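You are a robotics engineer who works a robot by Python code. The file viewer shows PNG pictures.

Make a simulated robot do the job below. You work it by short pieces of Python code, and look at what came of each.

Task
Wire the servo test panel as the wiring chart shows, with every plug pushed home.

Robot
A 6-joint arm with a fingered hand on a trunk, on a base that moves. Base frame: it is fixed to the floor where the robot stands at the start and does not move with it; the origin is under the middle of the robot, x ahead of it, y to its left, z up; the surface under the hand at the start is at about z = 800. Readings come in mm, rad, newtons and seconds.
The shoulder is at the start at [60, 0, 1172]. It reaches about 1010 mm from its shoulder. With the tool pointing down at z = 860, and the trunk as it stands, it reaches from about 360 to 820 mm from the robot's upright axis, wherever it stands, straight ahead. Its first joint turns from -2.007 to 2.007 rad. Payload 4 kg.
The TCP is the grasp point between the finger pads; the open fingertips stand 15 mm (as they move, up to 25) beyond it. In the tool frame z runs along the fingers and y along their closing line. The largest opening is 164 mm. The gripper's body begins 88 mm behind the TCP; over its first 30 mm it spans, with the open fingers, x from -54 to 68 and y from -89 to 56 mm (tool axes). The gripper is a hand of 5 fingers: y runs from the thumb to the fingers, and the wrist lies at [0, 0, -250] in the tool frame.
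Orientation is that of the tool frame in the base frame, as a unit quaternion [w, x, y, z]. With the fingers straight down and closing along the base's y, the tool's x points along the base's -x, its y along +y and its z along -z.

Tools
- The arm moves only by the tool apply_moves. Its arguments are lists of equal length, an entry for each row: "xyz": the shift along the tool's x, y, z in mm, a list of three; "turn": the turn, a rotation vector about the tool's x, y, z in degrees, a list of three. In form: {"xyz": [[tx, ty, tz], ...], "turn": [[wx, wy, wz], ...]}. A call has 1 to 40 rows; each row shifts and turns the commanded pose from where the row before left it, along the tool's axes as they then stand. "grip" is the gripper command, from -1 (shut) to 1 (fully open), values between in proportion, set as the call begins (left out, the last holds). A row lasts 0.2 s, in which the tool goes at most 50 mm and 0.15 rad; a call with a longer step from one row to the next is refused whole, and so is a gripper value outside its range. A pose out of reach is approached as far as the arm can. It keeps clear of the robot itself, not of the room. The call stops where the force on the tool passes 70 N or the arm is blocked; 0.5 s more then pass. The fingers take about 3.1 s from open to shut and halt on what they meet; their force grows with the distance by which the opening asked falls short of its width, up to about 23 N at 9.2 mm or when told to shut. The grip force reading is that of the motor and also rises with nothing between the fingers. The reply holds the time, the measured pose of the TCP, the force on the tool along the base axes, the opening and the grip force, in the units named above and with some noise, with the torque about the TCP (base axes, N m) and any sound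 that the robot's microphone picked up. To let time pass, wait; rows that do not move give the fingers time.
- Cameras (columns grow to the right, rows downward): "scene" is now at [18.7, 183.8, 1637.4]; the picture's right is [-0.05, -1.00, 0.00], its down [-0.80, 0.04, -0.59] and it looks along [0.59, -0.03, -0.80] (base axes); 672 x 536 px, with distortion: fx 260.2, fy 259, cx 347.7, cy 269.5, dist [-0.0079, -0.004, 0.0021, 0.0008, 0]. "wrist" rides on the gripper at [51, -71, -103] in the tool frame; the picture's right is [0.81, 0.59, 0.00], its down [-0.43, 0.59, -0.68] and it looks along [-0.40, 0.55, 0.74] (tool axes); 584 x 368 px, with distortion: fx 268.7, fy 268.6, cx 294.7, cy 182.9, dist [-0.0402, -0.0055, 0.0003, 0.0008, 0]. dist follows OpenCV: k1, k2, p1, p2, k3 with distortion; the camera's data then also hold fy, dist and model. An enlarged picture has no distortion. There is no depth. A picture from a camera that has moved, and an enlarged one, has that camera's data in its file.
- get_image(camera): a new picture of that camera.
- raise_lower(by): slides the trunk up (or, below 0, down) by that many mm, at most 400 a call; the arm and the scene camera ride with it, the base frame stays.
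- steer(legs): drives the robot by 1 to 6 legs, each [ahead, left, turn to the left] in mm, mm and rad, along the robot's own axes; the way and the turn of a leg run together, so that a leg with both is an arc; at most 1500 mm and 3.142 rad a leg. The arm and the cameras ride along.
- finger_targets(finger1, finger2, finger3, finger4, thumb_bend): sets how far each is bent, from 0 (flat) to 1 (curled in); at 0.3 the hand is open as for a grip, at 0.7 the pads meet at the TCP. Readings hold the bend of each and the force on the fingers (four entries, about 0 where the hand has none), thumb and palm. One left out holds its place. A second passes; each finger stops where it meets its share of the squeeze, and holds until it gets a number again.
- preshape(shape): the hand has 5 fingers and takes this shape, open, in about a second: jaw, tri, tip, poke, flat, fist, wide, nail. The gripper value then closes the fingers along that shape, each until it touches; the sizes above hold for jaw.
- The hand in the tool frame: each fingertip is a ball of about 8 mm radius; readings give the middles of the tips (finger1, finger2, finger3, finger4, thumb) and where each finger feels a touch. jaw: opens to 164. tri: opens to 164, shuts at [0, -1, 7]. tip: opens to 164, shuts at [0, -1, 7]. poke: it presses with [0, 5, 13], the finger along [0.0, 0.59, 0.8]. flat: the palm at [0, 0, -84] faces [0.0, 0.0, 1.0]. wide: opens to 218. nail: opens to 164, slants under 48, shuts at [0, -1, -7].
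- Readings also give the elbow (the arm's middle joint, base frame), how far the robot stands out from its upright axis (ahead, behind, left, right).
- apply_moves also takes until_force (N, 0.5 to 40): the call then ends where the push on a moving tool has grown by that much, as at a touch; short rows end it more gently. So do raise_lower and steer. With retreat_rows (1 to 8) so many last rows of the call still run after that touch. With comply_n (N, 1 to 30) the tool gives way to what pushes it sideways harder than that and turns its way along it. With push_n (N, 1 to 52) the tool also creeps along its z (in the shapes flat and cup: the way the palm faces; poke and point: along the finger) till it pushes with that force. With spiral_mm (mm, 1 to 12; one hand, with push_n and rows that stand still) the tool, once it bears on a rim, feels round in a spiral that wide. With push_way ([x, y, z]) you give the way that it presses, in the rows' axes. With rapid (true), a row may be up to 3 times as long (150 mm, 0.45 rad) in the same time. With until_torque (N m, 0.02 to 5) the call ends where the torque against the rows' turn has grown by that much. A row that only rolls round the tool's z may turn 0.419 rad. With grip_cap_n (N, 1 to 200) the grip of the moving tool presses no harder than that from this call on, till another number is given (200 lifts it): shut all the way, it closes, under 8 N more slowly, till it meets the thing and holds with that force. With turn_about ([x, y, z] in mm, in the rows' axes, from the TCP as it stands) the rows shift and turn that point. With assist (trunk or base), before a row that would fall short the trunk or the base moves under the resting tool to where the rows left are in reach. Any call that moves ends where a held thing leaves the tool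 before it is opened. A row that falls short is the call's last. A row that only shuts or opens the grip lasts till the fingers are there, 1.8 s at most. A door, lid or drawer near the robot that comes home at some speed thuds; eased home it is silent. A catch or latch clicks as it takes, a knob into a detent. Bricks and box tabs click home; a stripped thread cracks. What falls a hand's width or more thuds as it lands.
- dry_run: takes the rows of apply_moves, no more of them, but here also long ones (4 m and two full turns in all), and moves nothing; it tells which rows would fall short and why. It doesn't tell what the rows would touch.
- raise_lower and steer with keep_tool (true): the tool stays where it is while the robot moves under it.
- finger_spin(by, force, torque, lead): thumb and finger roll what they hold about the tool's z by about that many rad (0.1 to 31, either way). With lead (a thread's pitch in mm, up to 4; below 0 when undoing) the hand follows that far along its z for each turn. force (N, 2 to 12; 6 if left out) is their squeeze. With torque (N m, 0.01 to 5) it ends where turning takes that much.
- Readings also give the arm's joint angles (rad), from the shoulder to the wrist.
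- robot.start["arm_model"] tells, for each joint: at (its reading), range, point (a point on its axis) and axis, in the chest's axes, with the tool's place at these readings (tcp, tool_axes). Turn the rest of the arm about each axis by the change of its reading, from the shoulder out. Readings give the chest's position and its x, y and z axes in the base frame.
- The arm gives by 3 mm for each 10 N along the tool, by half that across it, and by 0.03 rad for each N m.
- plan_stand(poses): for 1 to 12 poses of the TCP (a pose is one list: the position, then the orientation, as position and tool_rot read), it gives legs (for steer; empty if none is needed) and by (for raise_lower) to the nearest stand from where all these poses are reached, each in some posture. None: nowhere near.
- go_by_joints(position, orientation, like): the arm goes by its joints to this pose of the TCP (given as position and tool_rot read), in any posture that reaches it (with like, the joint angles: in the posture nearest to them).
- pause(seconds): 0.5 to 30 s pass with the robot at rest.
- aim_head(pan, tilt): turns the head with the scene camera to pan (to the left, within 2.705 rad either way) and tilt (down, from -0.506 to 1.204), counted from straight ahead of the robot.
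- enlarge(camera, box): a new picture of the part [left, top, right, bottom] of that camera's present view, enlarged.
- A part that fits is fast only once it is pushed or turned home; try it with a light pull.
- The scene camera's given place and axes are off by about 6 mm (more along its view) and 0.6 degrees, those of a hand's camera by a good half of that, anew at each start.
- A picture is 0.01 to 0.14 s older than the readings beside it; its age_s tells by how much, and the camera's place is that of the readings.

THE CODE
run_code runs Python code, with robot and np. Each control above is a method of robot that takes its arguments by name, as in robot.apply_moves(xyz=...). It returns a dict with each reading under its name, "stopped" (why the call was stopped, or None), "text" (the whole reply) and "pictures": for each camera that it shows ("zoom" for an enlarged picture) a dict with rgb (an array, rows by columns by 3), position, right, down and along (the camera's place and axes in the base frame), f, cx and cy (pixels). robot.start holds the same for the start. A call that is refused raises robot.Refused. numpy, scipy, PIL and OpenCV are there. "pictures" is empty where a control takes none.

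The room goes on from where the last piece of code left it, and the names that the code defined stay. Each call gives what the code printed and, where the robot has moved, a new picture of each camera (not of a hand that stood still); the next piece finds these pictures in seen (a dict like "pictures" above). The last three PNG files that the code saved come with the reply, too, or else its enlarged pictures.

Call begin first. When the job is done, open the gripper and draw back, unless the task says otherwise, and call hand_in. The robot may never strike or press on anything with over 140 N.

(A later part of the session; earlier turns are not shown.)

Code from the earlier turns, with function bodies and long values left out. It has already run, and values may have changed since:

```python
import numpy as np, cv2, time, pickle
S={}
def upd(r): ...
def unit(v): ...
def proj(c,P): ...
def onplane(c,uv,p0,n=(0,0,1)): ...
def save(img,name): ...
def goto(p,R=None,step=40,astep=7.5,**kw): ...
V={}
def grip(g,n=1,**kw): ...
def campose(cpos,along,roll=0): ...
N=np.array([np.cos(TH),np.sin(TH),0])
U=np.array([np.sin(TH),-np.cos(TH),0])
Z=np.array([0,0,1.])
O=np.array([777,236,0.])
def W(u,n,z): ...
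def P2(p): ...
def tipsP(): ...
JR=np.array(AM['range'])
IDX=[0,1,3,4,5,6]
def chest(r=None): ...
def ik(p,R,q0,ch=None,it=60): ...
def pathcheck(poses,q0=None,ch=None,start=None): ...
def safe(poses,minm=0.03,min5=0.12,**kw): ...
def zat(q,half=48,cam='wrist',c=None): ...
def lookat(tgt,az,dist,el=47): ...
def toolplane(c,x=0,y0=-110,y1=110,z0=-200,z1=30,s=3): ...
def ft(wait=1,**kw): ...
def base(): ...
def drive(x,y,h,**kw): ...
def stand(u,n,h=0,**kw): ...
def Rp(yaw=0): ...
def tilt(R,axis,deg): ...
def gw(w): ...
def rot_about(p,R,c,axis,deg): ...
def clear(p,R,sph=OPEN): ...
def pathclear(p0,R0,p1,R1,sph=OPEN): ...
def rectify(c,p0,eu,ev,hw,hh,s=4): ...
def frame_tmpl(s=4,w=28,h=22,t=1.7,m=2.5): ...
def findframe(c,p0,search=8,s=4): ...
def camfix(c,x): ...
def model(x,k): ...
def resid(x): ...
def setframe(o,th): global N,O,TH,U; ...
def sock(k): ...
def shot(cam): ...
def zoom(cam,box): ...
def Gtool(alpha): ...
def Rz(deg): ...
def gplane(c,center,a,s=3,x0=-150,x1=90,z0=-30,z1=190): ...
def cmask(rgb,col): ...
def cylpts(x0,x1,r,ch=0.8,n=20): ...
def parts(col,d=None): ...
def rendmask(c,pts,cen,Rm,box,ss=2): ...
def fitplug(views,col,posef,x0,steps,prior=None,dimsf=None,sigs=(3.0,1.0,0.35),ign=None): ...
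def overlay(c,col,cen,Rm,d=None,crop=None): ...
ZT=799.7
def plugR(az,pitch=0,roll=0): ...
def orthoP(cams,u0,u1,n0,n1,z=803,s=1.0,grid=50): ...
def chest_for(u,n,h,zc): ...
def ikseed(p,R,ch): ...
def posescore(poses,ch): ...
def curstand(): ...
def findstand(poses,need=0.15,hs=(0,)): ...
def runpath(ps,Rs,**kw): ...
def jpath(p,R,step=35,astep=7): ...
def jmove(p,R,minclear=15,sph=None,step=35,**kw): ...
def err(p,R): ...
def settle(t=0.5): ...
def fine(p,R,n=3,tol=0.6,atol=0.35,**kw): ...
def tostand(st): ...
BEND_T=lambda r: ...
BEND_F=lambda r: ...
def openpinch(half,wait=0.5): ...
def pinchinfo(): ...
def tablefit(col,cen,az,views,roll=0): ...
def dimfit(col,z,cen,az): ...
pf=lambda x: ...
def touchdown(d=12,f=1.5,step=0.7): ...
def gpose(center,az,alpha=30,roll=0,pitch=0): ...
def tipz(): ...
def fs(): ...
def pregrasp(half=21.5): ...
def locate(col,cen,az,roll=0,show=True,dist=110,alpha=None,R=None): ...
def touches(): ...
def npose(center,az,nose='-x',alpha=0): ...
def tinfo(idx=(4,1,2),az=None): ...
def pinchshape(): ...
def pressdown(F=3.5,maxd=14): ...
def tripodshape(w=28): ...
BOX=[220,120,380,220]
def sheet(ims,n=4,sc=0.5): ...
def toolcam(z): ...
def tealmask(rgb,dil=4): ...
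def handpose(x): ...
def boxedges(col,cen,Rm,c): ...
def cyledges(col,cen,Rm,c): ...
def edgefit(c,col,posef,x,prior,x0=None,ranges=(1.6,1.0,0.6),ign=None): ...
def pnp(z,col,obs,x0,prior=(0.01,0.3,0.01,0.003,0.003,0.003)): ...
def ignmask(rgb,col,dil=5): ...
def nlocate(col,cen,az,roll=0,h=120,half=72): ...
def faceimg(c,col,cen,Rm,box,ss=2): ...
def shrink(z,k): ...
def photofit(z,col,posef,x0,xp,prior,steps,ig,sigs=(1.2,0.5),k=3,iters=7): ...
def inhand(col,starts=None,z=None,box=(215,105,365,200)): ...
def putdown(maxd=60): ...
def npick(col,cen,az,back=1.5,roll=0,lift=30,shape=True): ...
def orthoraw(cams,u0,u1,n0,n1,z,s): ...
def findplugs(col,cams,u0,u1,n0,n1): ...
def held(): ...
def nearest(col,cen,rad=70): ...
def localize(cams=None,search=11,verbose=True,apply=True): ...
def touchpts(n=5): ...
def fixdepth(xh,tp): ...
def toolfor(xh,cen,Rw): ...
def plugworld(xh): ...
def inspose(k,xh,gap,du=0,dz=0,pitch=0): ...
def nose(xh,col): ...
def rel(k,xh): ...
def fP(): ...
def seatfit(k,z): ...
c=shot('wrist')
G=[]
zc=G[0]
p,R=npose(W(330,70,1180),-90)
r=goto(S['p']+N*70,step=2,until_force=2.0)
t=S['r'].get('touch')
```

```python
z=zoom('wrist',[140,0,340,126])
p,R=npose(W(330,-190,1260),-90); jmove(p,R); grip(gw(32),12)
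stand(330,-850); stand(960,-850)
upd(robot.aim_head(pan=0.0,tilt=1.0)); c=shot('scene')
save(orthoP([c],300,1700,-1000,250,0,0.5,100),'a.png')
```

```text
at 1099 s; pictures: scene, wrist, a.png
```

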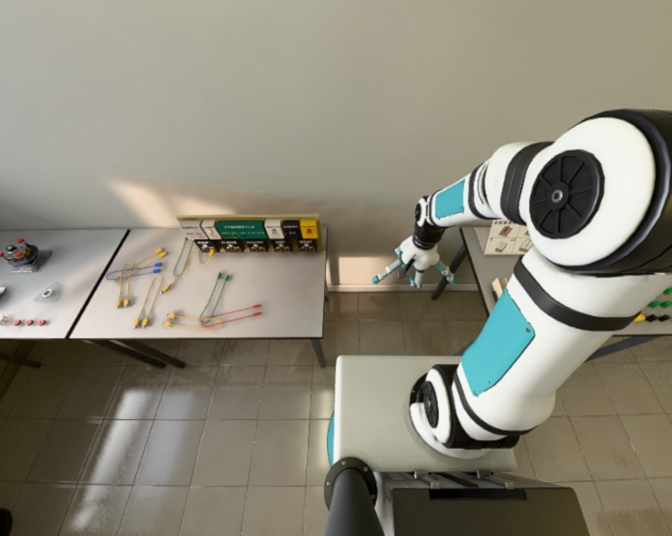

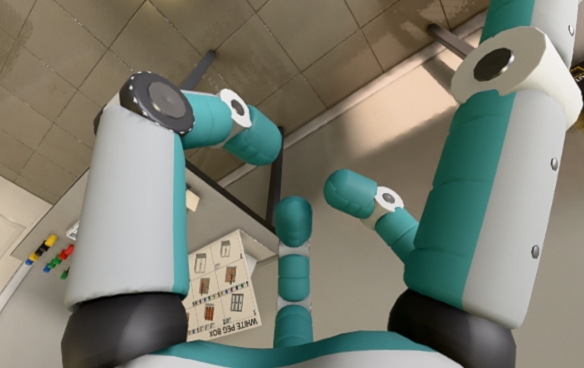

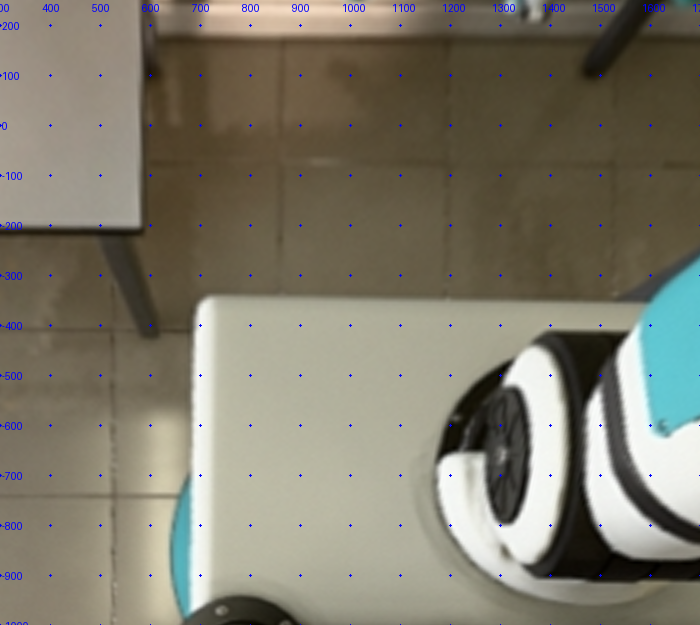

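```python
u0,n0,_,_=curstand(); p,R=npose(W(u0,n0+430,1300),-140); jmove(p,R)
stand(985,-850,np.radians(60)); stand(985,-215,np.radians(60)); stand(895,-195,np.radians(60)); print(curstand(),P2(S['p']))
p,R=npose(W(440,95,1130),-90); print(ikseed(p,R,chest()),ikseed(*npose(W(390,120,807),-90),chest()))
jmove(p,R); settle(1); upd(robot.aim_head(pan=-0.25,tilt=1.0))
c=shot('wrist'); z=zoom('wrist',[140,0,400,164]); print(findplugs('r',[z],300,480,30,180))
```

```text
(np.float64(898.638283247715), np.float64(-193.6681202205315), np.float64(1.0490396755034008), 1451.7) [ 525.873   15.178 1290.1  ]
[ 0.041  0.67   0.     1.951 -0.     0.521  1.004] [0.03  1.579 0.    1.178 0.    0.384 1.015]
[(390.3, 118.9, -81.0, 15.6)]
at 1115 s; pictures: scene, wrist, 1225_zoom.png
```

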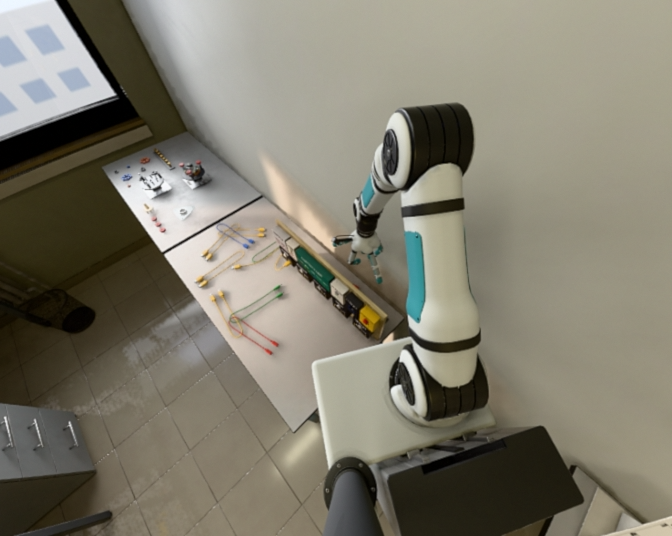

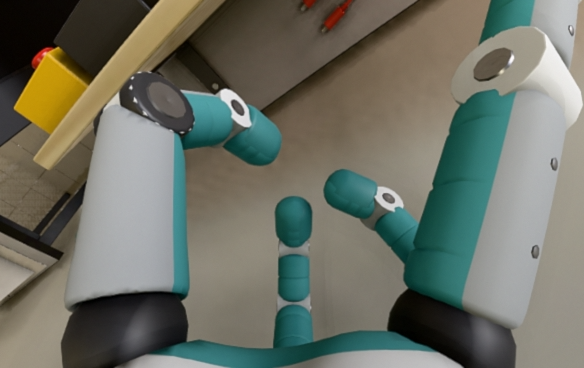

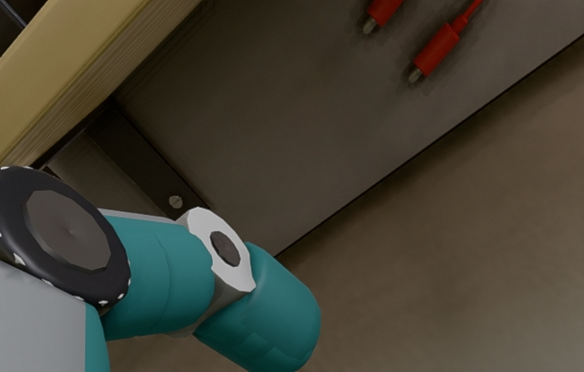

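```python
print(P2(onplane(z,[(0,70),(85,0),(0,150),(170,0)],1059))[:,:2].round(1).tolist(),P2(onplane(z,[(113,92),(205,15),(176,202),(290,248),(580,35)],ZT))[:,:2].round(1).tolist())
p,R=npose(W(440,119,1130),-88); safe([(p,R)]); fine(p,R)
for zz in [1000,900]:
    p,R=npose(W(440,119,zz),-88); r=safe([(p,R)],step=5,until_force=4); settle(); print(r['stopped'],fP(),P2(S['p']))
    if r['stopped']: break
```

```text
[[481.8, 1.0], [451.9, 4.6], [499.8, 12.1], [435.6, 16.6]] [[578.6, 16.0], [498.3, 21.8], [600.9, 91.8], [555.7, 170.6], [316.9, 167.1]]
None [-0.2  0.1  0.1] [437.422 118.425 993.9  ]
None [ 0.   0.3 -0.1] [439.97  122.209 893.6  ]
at 1131 s; pictures: scene, wrist
```

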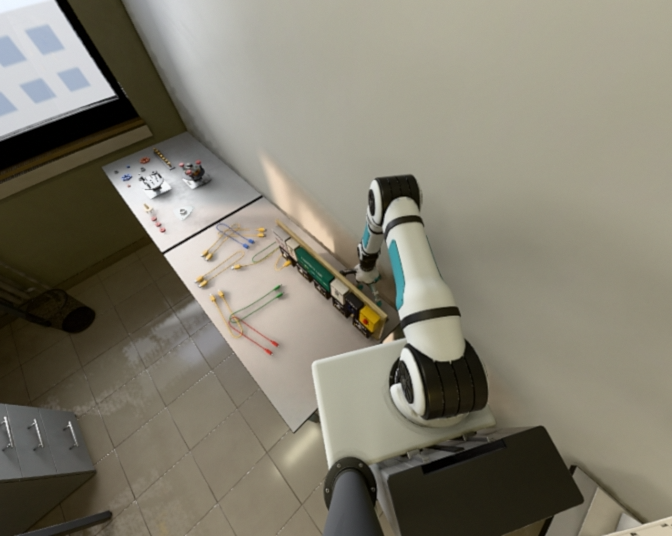

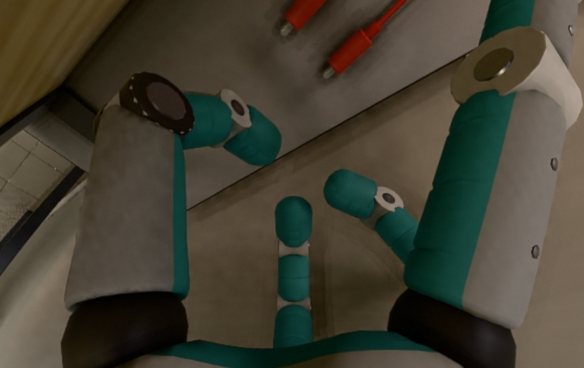

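```python
z=zat(W(390,119,ZT+6),60); x,cost,(cen,Rm)=tablefit('r',W(390,119,ZT+6),-79,[z]); print(x,cost); ims=[overlay(z,'r',cen,Rm)]
p1,R=npose(np.r_[cen[:2],ZT+10],-84); d=plugR(-84)[:,0]
p0=p1+d*48-N*2
r=safe([(p0+Z*10,R)],step=5,until_force=4); print(r['stopped']); fine(p0+Z*1,R); print(fP(),S['r']['finger forces'],tinfo())
r=safe([(p1+Z*1,R)],step=2,until_force=5); settle(); print(r['stopped'],fP(),S['r']['finger forces'],S['p']-p1)
ims.append(zoom('wrist',[200,90,400,216])['rgb']); sheet(ims,2,0.8)
```

```text
[390.554 119.136 -78.159] 6.510925098193791
None
[-0.1  0.   0.1] [0.0, 0.1, 0.0, 0.0, 0.1, 0.1] 4:[-0.3, -24.4, -6.8] z813.1 f0.1 dNone | 1:[13.1, 18.9, -8.8] z815.1 f0.1 dNone | 2:[-14.1, 18.9, -6.7] z813.1 f0.0 dNone
None [1.1 2.7 0.2] [0.1, 0.1, 0.0, 0.1, 2.9, 0.1] [-2.583 -0.256  0.3  ]
at 1145 s; pictures: scene, wrist, a.png
```

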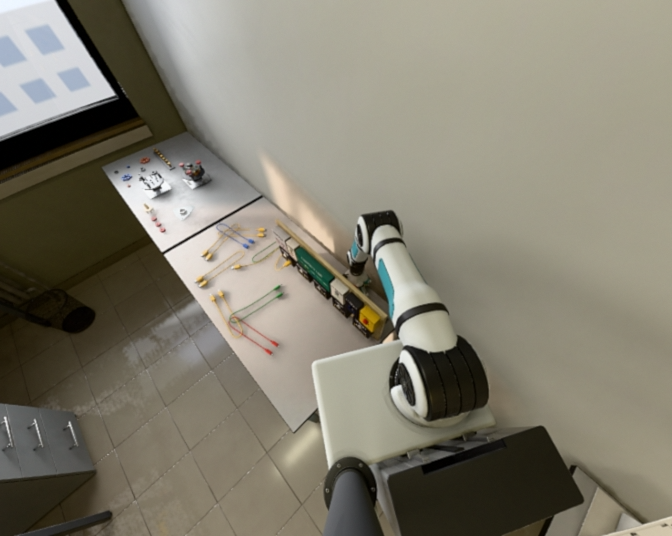

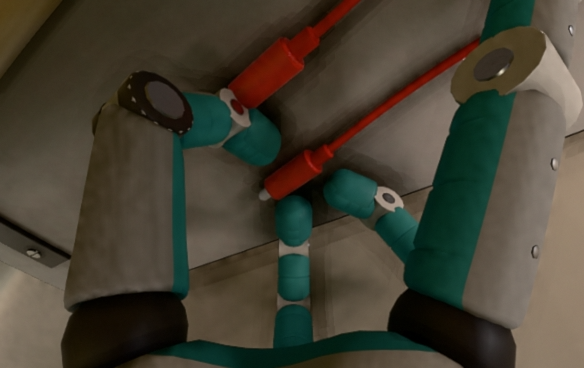

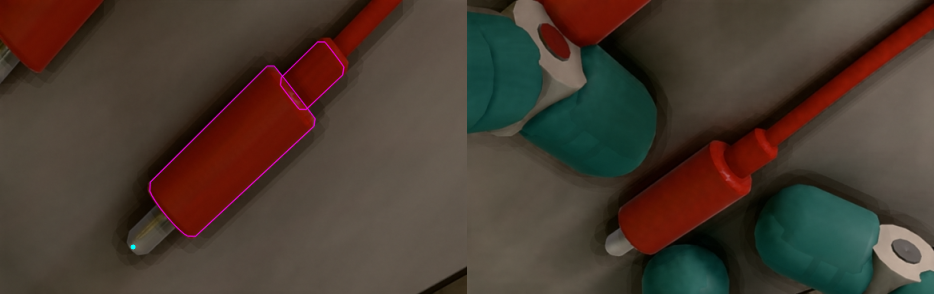

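```python
goto(S['p']+d*4.5,step=2); settle(); print(fP(),tinfo())
r=upd(robot.apply_moves(xyz=[[0,0,0]]*8,turn=[[0,0,0]]*8,push_n=3)); print(fP(),tinfo())
r=upd(robot.apply_moves(xyz=[[0,0,0]]*10,turn=[[0,0,0]]*10,push_n=3,grip=-1,grip_cap_n=5)); print(fP(),tinfo())
ims=[zoom('wrist',BOX)['rgb']]
goto(S['p']+Z*24,step=6); settle(); print(tinfo())
grip(-1,5,grip_cap_n=12); settle(); print(tinfo()); ims.append(zoom('wrist',BOX)['rgb']); sheet(ims,2,0.7)
```

```text
[ 0.5  0.1 -0. ] 4:[-0.3, -24.2, -8.4] z810.6 f0.2 dNone | 1:[13.1, 18.9, -8.8] z811.0 f0.0 dNone | 2:[-14.1, 18.9, -6.7] z808.9 f0.1 dNone
[ 0.3  2.3 -0.2] 4:[-0.3, -24.2, -8.4] z808.4 f2.0 d[-0.4, 0.3, 8.1] | 1:[13.1, 18.9, -8.8] z808.7 f0.8 d[0.8, -0.2, 8.7] | 2:[-13.0, 18.9, -8.2] z808.2 f0.6 d[-0.8, 0.7, 9.4]
[ 0.2  3.4 -0. ] 4:[-0.4, -13.6, -7.9] z809.4 f3.5 d[0.5, 5.2, 0.7] | 1:[8.0, 10.5, -7.6] z808.9 f1.3 d[-1.1, -6.3, 0.8] | 2:[-8.7, 10.6, -7.8] z809.2 f2.4 d[3.5, -5.0, 1.0]
4:[-0.4, -13.6, -7.9] z832.0 f3.2 d[-0.4, 5.6, 0.5] | 1:[8.0, 10.5, -7.6] z831.7 f1.4 d[0.2, -6.9, 0.7] | 2:[-8.7, 10.6, -7.8] z831.9 f2.1 d[1.8, -5.8, 0.9]
4:[0.1, -12.9, -7.7] z831.7 f9.0 d[-0.2, 4.2, 1.1] | 1:[8.5, 10.5, -8.7] z832.6 f4.3 d[-1.7, -5.5, 1.7] | 2:[-6.6, 10.4, -7.5] z831.5 f5.7 d[1.1, -4.3, 0.1]
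at 1154 s; pictures: scene, wrist, a.png
```

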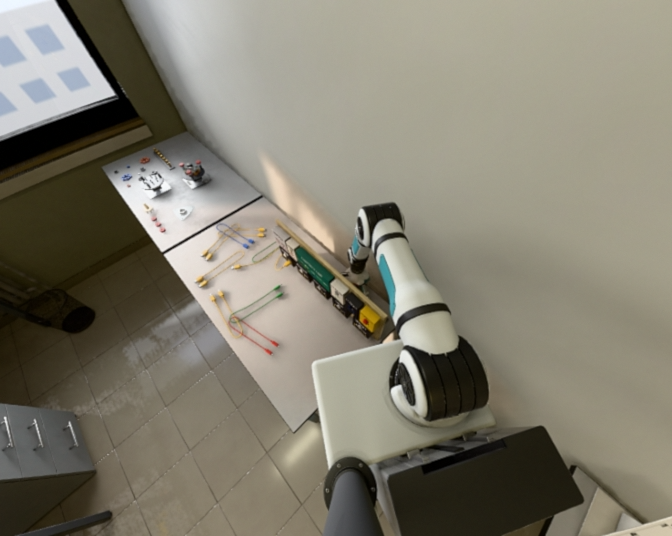

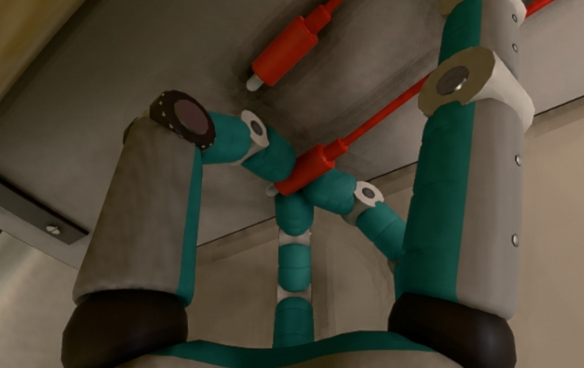

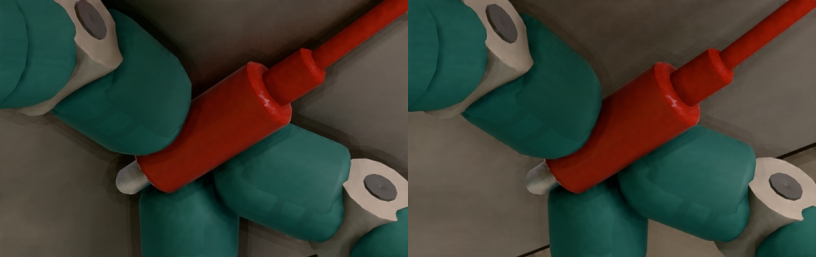

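```python
R=S['R'].copy(); pp=P2(S['p'])
r=safe([(W(385,118,1000),R),(W(380,116,1130),R)],step=5,until_force=5); print(r['stopped'],tinfo())
r=safe([(W(340,95,1300),R)],step=15)
for ang in [40,50,60,70]:
    R2=tilt(R,N,ang); print(ang,P2(O+R2[:,2]),pathcheck([(W(300,80,1620),R2)]))
z=zoom('scene',[270,170,430,330])
```

```text
None 4:[0.1, -12.9, -7.7] z1137.5 f10.2 d[-0.3, 4.8, -0.2] | 1:[9.0, 10.2, -8.3] z1138.0 f4.7 d[-1.4, -6.6, 1.7] | 2:[-8.2, 9.3, -8.2] z1138.0 f5.9 d[2.6, -4.5, 0.9]
40 [-0.64  -0.001 -0.769] (array([0.035, 0.033, 0.   , 1.614, 0.439, 0.93 , 0.744]), 0.35, 0.93)
50 [-0.763 -0.001 -0.646] (array([ 0.073, -0.039,  0.   ,  1.767,  0.675,  0.761,  0.527]), 0.28, 0.76)
60 [-0.864 -0.001 -0.504] (array([ 0.107, -0.086,  0.   ,  1.904,  1.016,  0.646,  0.202]), 0.23, 0.65)
70 [-0.938 -0.001 -0.346] (array([ 0.135, -0.105,  0.   ,  2.023,  1.445,  0.621, -0.212]), 0.21, 0.61)
at 1171 s; pictures: scene, wrist, 1268_zoom.png
```

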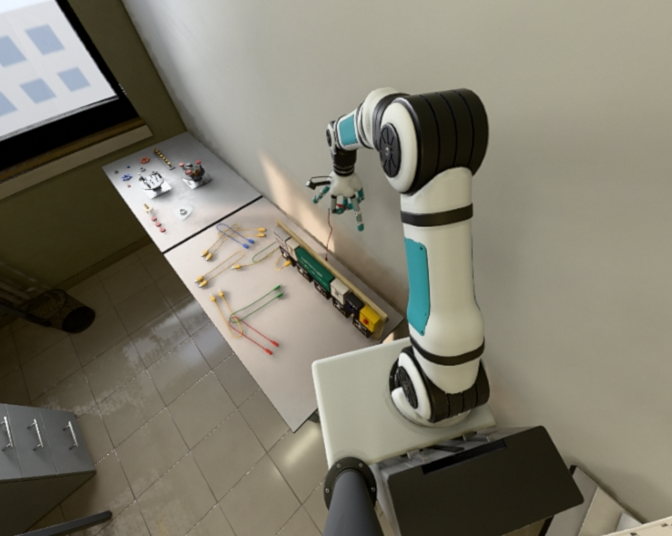

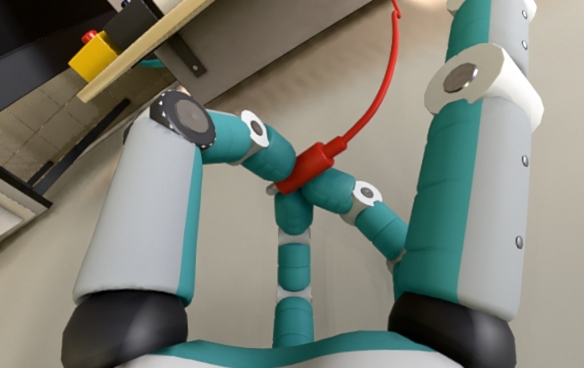

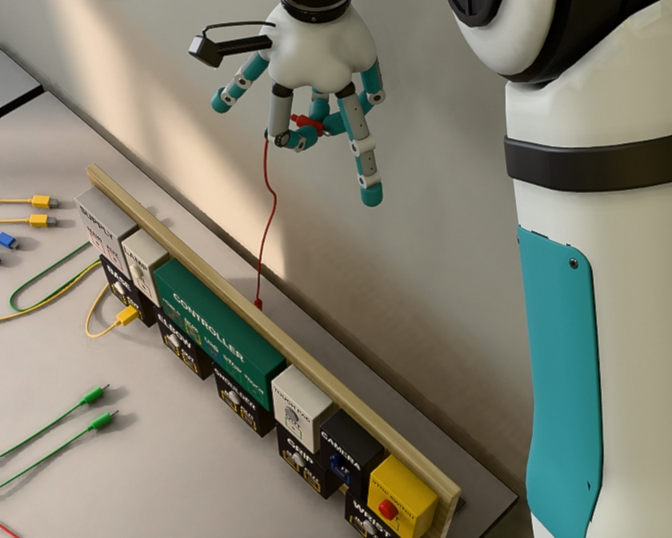

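```python
R2=tilt(R,N,40); safe([(W(330,85,1625),R2)],step=15); settle(1); print(tinfo())
safe([(W(345,-150,1625),R2)],step=12)
stand(985,-250,np.radians(60)); stand(985,-880,np.radians(60)); print(P2(S['p']))
stand(520,-900,np.radians(60)); stand(520,-900,0); print(curstand(),P2(S['p']),tinfo())
upd(robot.aim_head(pan=0,tilt=0.95))
```

```text
4:[0.1, -12.9, -7.7] z1628.3 f9.4 d[-0.1, 4.9, 0.8] | 1:[8.0, 9.4, -7.7] z1634.8 f3.7 d[-1.5, -5.2, 1.1] | 2:[-7.2, 9.9, -7.7] z1625.1 f6.3 d[2.1, -5.1, 0.5]
[ 435.    -838.867 1625.2  ]
(np.float64(518.4369953171215), np.float64(-900.7207000587766), np.float64(-0.002960324496599137), 1451.1) [ 277.389 -396.976 1624.1  ] 4:[0.1, -12.9, -7.7] z1629.2 f8.8 d[-0.1, 5.6, 1.0] | 1:[8.2, 9.1, -8.0] z1636.1 f3.7 d[-1.2, -5.5, 1.5] | 2:[-7.0, 10.2, -8.3] z1626.6 f6.0 d[2.4, -5.0, 1.2]
at 1199 s; pictures: scene, wrist
```

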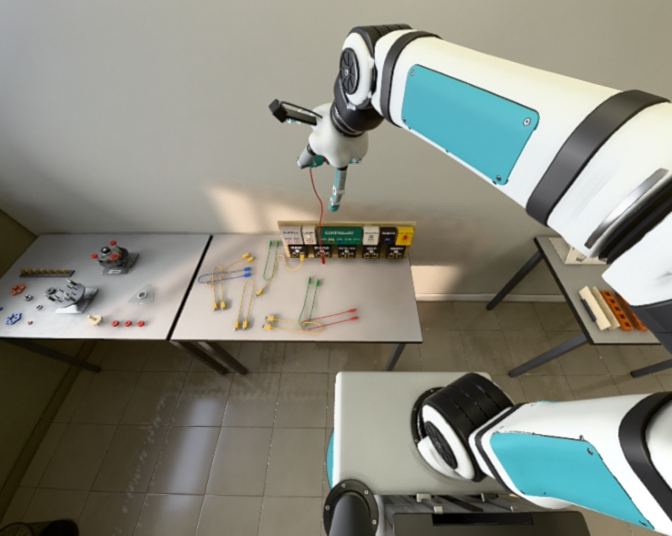

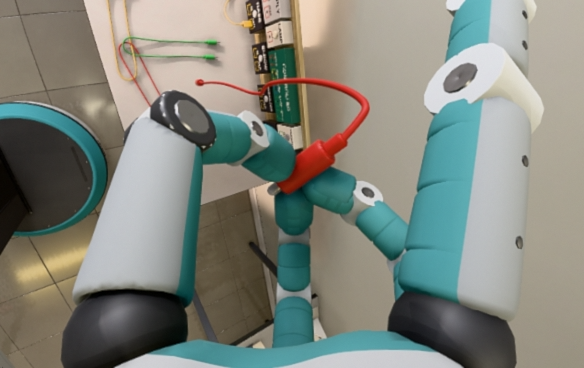

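```python
p,R=npose(W(640,-400,1370),-90); jmove(p,R,step=15); settle(2)
c=shot('wrist'); cs=shot('scene'); z=zat(W(600,-400,900),50,'scene',cs)
zw=zat(W(600,-400,870),90,'wrist',c)
sheet([z['rgb'],zw['rgb']],2,0.8)
```

```text
at 1211 s; pictures: scene, wrist, a.png
```

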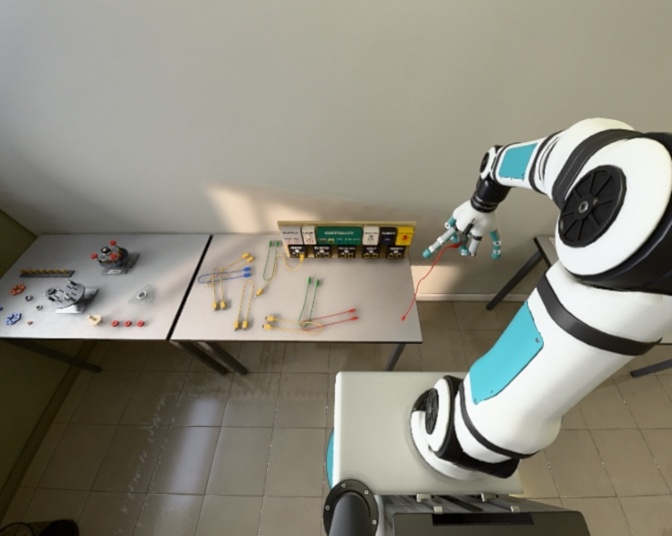

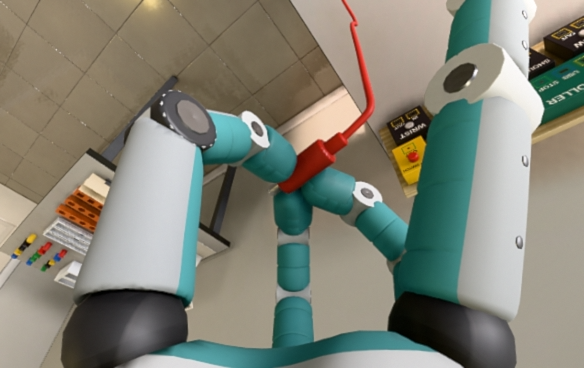

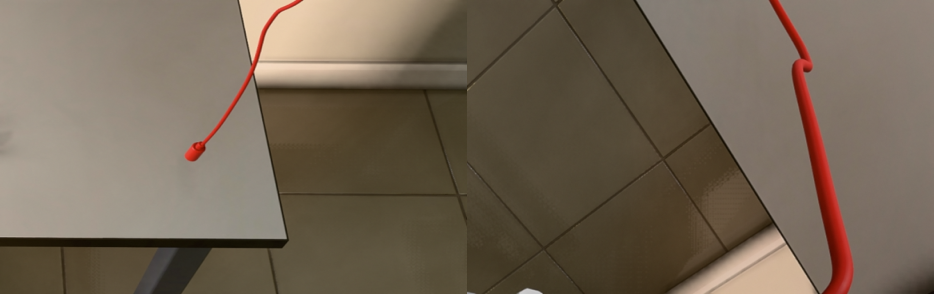

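```python
R=S['R'].copy()
path=[(650,-415,1315),(625,-415,1275),(545,-420,1200),(470,-415,1125),(455,-360,1060),(490,-330,1000),(560,-320,920),(595,-320,870)]
r=safe([(npose(W(*q),-90)[0],R) for q in path],step=10)
r=goto(S['p']-Z*70,step=3,until_force=2.5); print(r['stopped'],P2(S['p']))
grip(gw(34),8); goto(S['p']+Z*120,step=15)
def survey(u0=-480,u1=680,n0=-490,n1=190,sc=0.9,name='a.png'):
    c=shot('scene'); q=proj(c,[W(u,n,ZT) for u in(u0,u1) for n in(n0,n1)])
    box=[max(0,q[:,0].min()),max(0,q[:,1].min()),min(672,q[:,0].max()),min(536,q[:,1].max())]
    cams=[c]
    for v in np.arange(box[1],box[3],106):
        for u in np.arange(box[0],box[2],134):
            uu=min(u,532);vv=min(v,424); cams.append(zoom('scene',[uu,vv,uu+140,vv+112]))
    S['survey']=cams; save(orthoP(cams,u0,u1,n0,n1,ZT+5,sc),name); return cams
def park():
    u0,n0,_,_=curstand(); p,R=npose(W(u0+380,n0+330,1150),-90); jmove(p,R)
park(); survey()
```

```text
stopped in row 21: the force on the tool changed by as much as was asked; the commanded pose now lies on the row's line, as far along as the tool got [ 595.696 -318.005  807.4  ]
at 1245 s; pictures: scene, wrist, a.png
```

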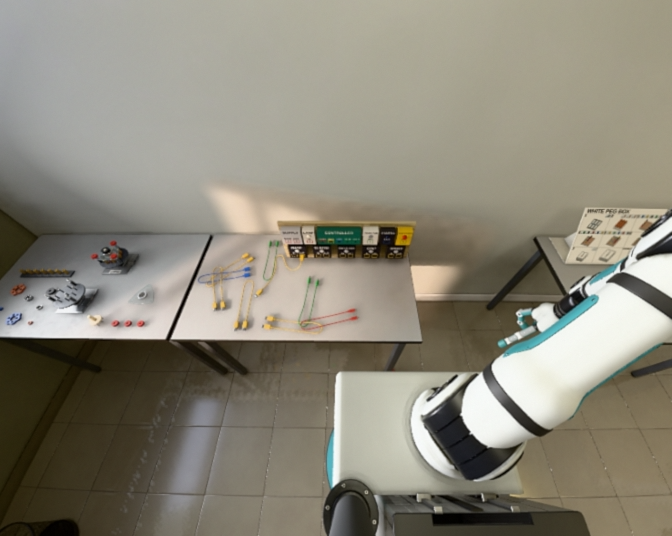

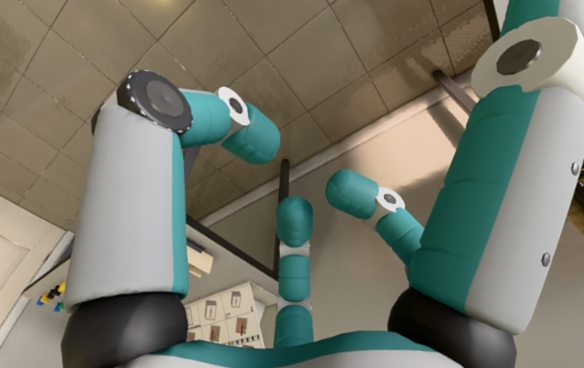

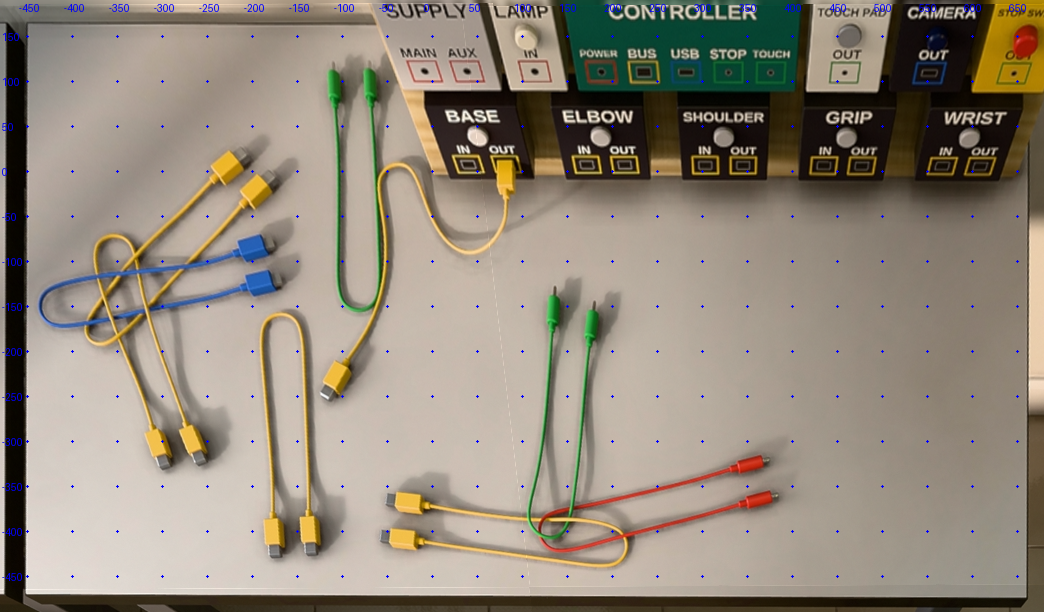

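```python
_upd=upd
HEARD=[]
def upd(r):
    if r.get('heard'): HEARD.append((r['time'],r['heard'])); print('HEARD',r['time'],r['heard'])
    return _upd(r)
u0,n0,_,_=curstand()
p,R=campose(W(800,-520,1250),-U*0.25-Z*0.97+N*0.05,0)
for roll in range(0,360,30):
    p,R=campose(W(830,-480,1250),-U*0.05-Z*0.97+N*0.0001,roll); q=ikseed(p,R,chest())
    if q is not None and np.minimum(q-JR[:,0],JR[:,1]-q)[IDX].min()>0.15 and q[5]>0.3: print(roll,q,R[:,2])
p,R=npose(W(760,-480,1100),-40); jmove(p,R); settle()
```

```text
0 [ 0.394  0.715  0.     2.205 -1.681  0.639 -0.977] [ 0.087 -0.632 -0.77 ]
30 [ 0.371  0.815  0.     1.941 -1.007  0.848 -1.183] [-0.261 -0.589 -0.765]
60 [ 0.434  0.94   0.     1.658 -0.61   1.125 -1.159] [-0.54  -0.377 -0.752]
210 [ 1.027  0.932  0.     1.722  0.763  1.094 -0.117] [ 0.25   0.664 -0.705]
240 [ 1.071  0.814  0.     2.006  1.202  0.839 -0.126] [ 0.529  0.452 -0.718]
270 [ 1.015  0.72   0.     2.257  1.905  0.677 -0.324] [ 0.665  0.13  -0.735]
at 1247 s; pictures: scene, wrist
```

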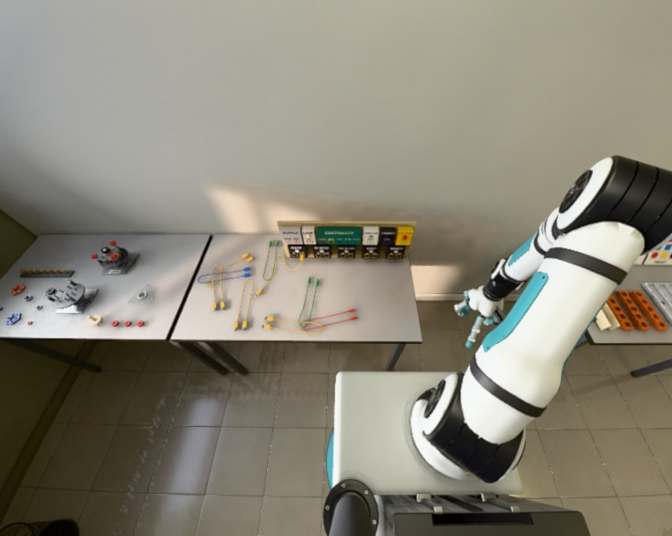

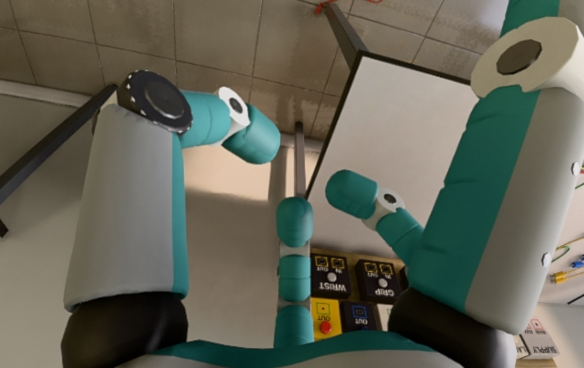

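```python
p,R=campose(W(800,-580,1000),unit(W(630,-470,0)-W(800,-580,1000)),30); 
best=None
for roll in range(0,360,20):
    p,R=campose(W(800,-560,1020),unit(W(630,-470,0)-W(800,-560,1020)),roll); q=ikseed(p,R,chest())
    if q is not None:
        m=min(np.minimum(q-JR[:,0],JR[:,1]-q)[IDX].min(),q[5]-0.25)
        if best is None or m>best[0]: best=(m,roll,p,R)
print(best[:2],P2(best[2])); jmove(best[2],best[3]); settle(1)
c=shot('wrist'); z=zat(W(620,-470,0),75,c=c); V['floor']=z
save(orthoP([z],400,850,-700,-300,5,1.5),'a.png')
```

```text
(np.float64(0.5394326748153045), 40) [ 779.461 -553.419  886.636]
at 1250 s; pictures: scene, wrist, a.png
```

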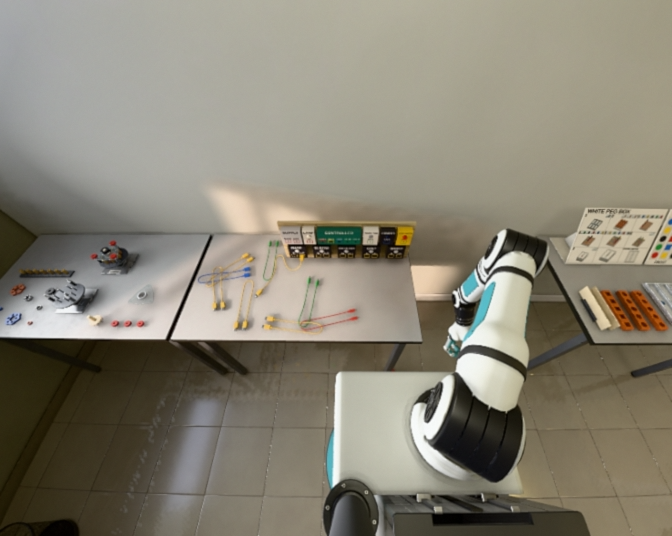

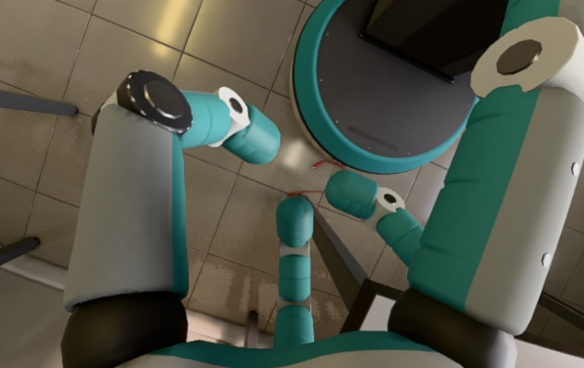

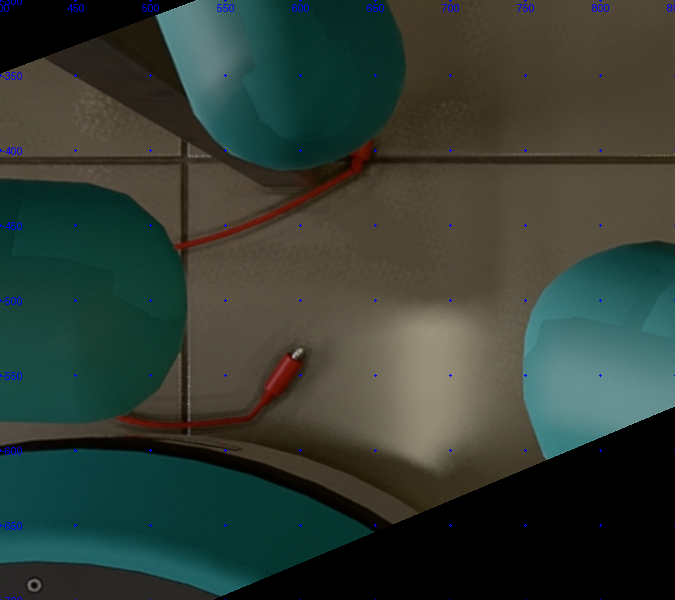

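```python
safe([(S['p']+Z*200,S['R'])])
p,R=npose(W(520+150,-900+470,1150),-90); jmove(p,R)
stand(520,-1000); stand(1130,-1000); stand(1130,-760); stand(1130,-760,np.radians(75)); print(curstand(),P2(S['p']))
p,R=npose(W(720,-700,1150),-35); jmove(p,R)
for z in [1050,900,750,600]:
    print(z,posescore([npose(W(720,-700,z-300),-35),npose(W(590,-548,8),-35),npose(W(590,-548,130),-35)],chest_for(*curstand()[:3],z)))
upd(robot.aim_head(pan=-0.2,tilt=1.15))
```

```text
(np.float64(1124.8635014740391), np.float64(-759.3563034438087), np.float64(1.3210396755034008), 1451.4) [ 709.079 -497.844 1145.   ]
1050 (-9, None)
900 (-9, None)
750 (np.float64(0.061947413373354465), [array([-0.137,  0.408,  0.   ,  2.383, -0.003,  0.352,  0.5  ]), array([ 0.131,  1.869,  0.   ,  0.882, -0.003,  0.391,  0.232]), array([ 0.131,  1.475,  0.   ,  1.356, -0.004,  0.312,  0.233])])
600 (np.float64(0.0638793039342187), [array([-0.137,  0.408,  0.   ,  2.383, -0.003,  0.352,  0.5  ]), array([ 0.131,  1.397,  0.   ,  1.432, -0.004,  0.314,  0.233]), array([ 0.131,  1.077,  0.   ,  1.683, -0.003,  0.382,  0.232])])
at 1269 s; pictures: scene, wrist
```

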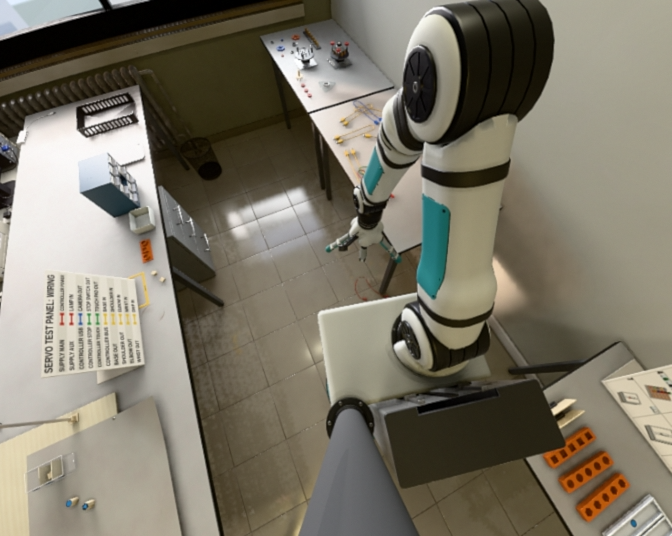

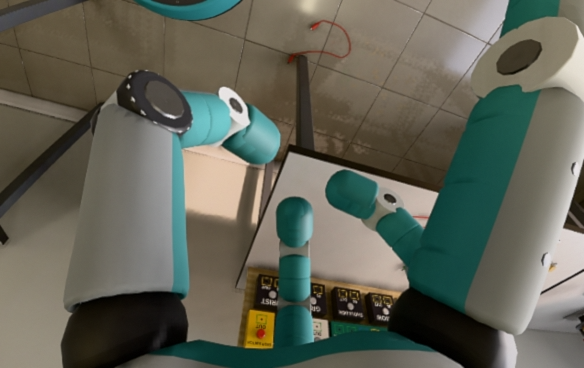

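```python
p,R=npose(W(640,-720,1150),-35); safe([(p,R)]); grip(gw(25),8)
for k in range(3):
    r=upd(robot.raise_lower(by=-290)); print(r['stopped'],P2(S['p']),r['chest position'][2])
    if r['stopped']: break
ZTT=ZT; ZT=0.0
p,R=npose(W(590,-548,130),-35); safe([(p,R)]); settle(1)
cen,az=nearest('r',W(590,-548,6)); print(P2(cen),az)
z=zat(cen,64); x,cost,(cen,Rm)=tablefit('r',cen,az,[z]); print(x,cost); save(overlay(z,'r',cen,Rm),'a.png')
```

```text
None [ 638.887 -718.145  854.9  ] 1161.0
None [ 640.454 -717.051  563.9  ] 874.8
None [ 639.887 -716.77   274.2  ] 581.7
[ 590.8 -554.3    6.5] -39.0
[ 591.659 -552.31   -33.685] 8.576139961703475
at 1288 s; pictures: scene, wrist, a.png
```

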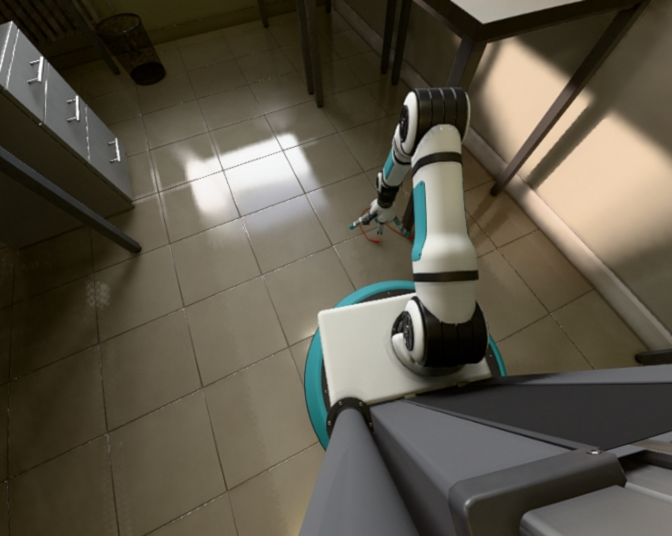

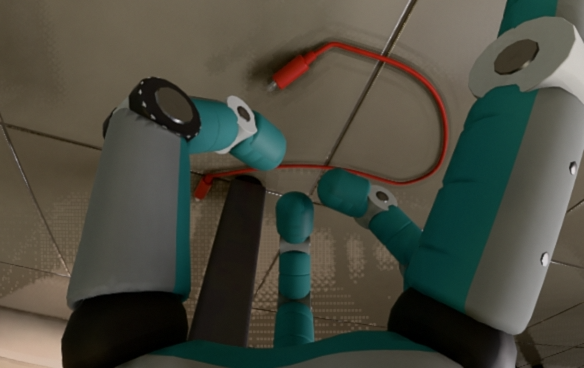

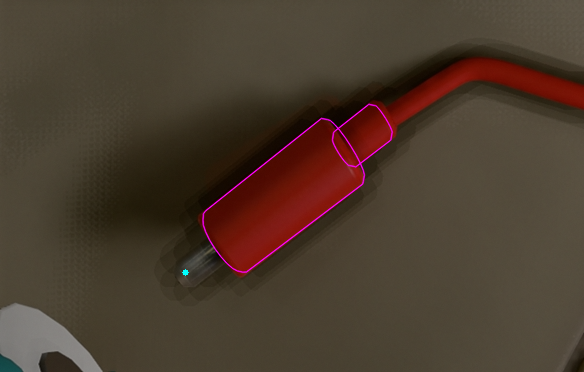

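```python
def gpick(cen,az,cap=12):
    p,R=npose(np.r_[cen[:2],ZT+10],az); safe([(p+Z*30,R)]); fine(p+Z*6,R)
    upd(robot.apply_moves(xyz=[[0,0,0]]*8,turn=[[0,0,0]]*8,push_n=3)); print(fP(),tinfo())
    upd(robot.apply_moves(xyz=[[0,0,0]]*10,turn=[[0,0,0]]*10,push_n=3,grip=-1,grip_cap_n=5))
    goto(S['p']+Z*24,step=6); settle(); grip(-1,5,grip_cap_n=cap); settle(); print(tinfo())
gpick(cen,x[2])
if held():
    p,R=npose(W(620,-600,150),x[2]); safe([(p,R)],step=10); p,R=npose(W(650,-680,330),x[2]); safe([(p,R)],step=10); print(tinfo())
ZT=ZTT
```

```text
[ 0.1 -0.2  0. ] 4:[0.4, -21.0, -6.5] z6.2 f0.0 dNone | 1:[12.3, 16.6, -7.9] z7.6 f0.0 dNone | 2:[-11.4, 16.8, -8.0] z7.7 f0.0 dNone
4:[0.4, -13.3, -7.8] z34.2 f10.2 d[-1.3, 5.2, 0.4] | 1:[7.6, 9.7, -8.3] z34.7 f5.7 d[-0.7, -4.5, 0.1] | 2:[-6.9, 10.4, -7.3] z33.7 f4.9 d[-0.4, -5.6, -2.4]
4:[0.4, -13.3, -7.8] z331.8 f11.0 d[-0.3, 5.1, 1.2] | 1:[7.6, 9.7, -8.3] z332.2 f6.1 d[-1.1, -4.0, -0.4] | 2:[-6.9, 10.4, -7.3] z331.3 f5.2 d[-1.0, -5.4, -2.0]
at 1310 s; pictures: scene, wrist
```

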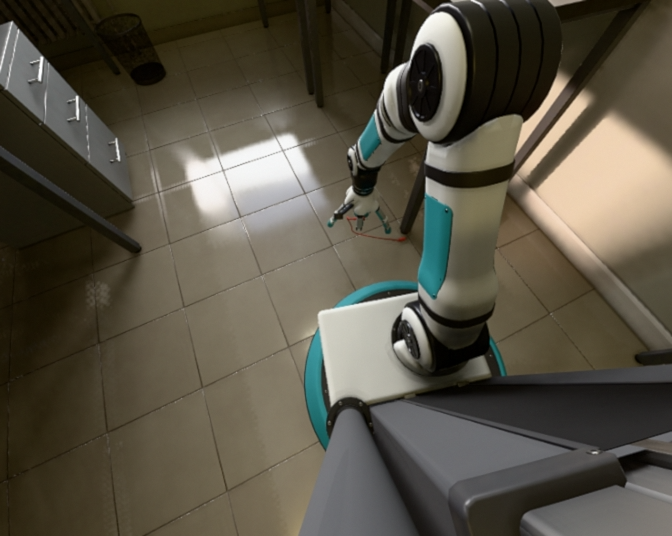

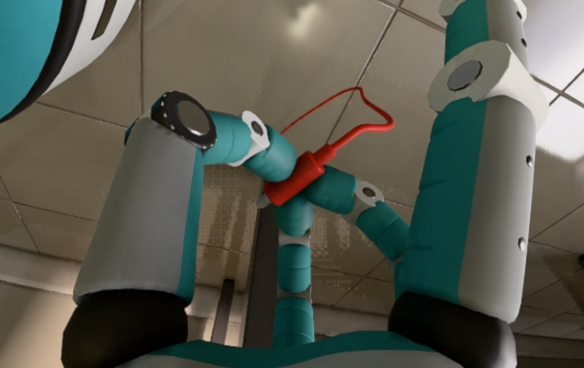

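```python
for k in range(3):
    r=upd(robot.raise_lower(by=285))
safe([(S['p']+Z*220,S['R'])],step=15); print(P2(S['p']),tinfo())
stand(1130,-900,np.radians(75)); stand(520,-880,np.radians(75)); stand(520,-880,0)
upd(robot.aim_head(pan=0,tilt=0.95))
p,R=npose(W(560,-300,1370),-90); jmove(p,R,step=15); settle(2); print(tinfo())
cs=shot('scene'); z=zat(W(520,-330,950),70,'scene',cs)
```

```text
[ 648.516 -678.9   1397.4  ] 4:[-0.7, -13.0, -7.6] z1405.0 f11.5 d[0.5, 5.1, 0.5] | 1:[6.6, 9.5, -8.2] z1405.5 f6.7 d[0.0, -4.6, 1.3] | 2:[-6.9, 10.4, -7.3] z1404.7 f5.2 d[-1.2, -5.8, -2.7]
4:[-0.7, -13.0, -7.6] z1370.2 f10.8 d[0.6, 4.8, 0.6] | 1:[7.8, 10.8, -7.8] z1370.6 f6.4 d[-0.5, -7.1, 1.5] | 2:[-6.9, 10.4, -7.3] z1370.1 f4.8 d[-0.8, -4.2, -2.0]
at 1348 s; pictures: scene, wrist, 1360_zoom.png
```

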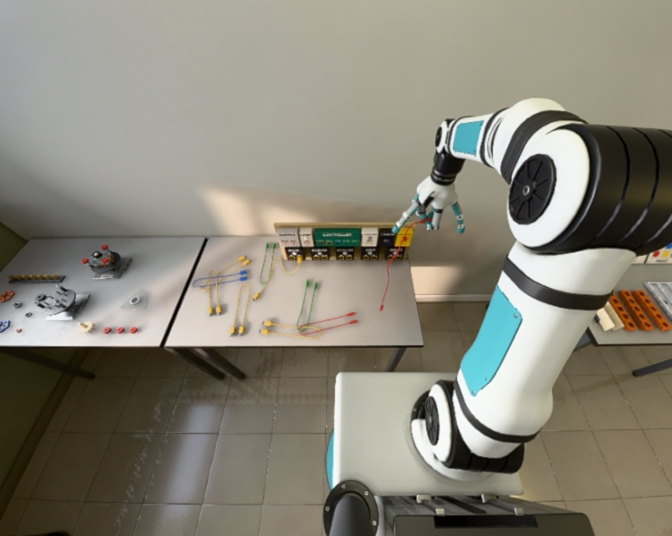

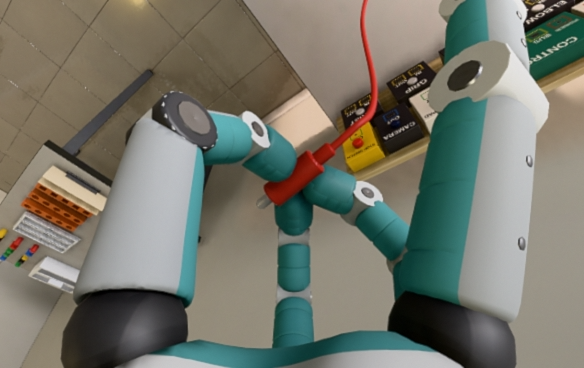

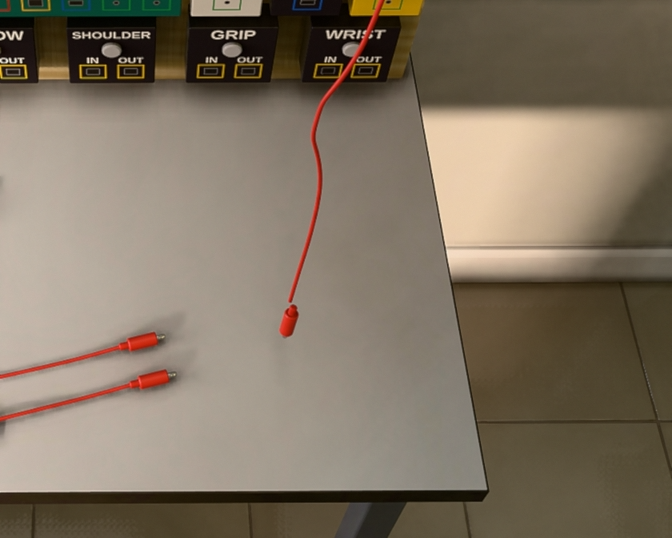

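```python
R=S['R'].copy(); ims=[]
for q in [(590,-290,1270),(540,-290,1170),(480,-290,1070)]:
    safe([(npose(W(*q),-90)[0],R)],step=6); settle(1); ims.append(zat(W(500,-330,850),56,'scene')['rgb'])
sheet(ims,3,0.66)
```

```text
at 1367 s; pictures: scene, wrist, a.png
```

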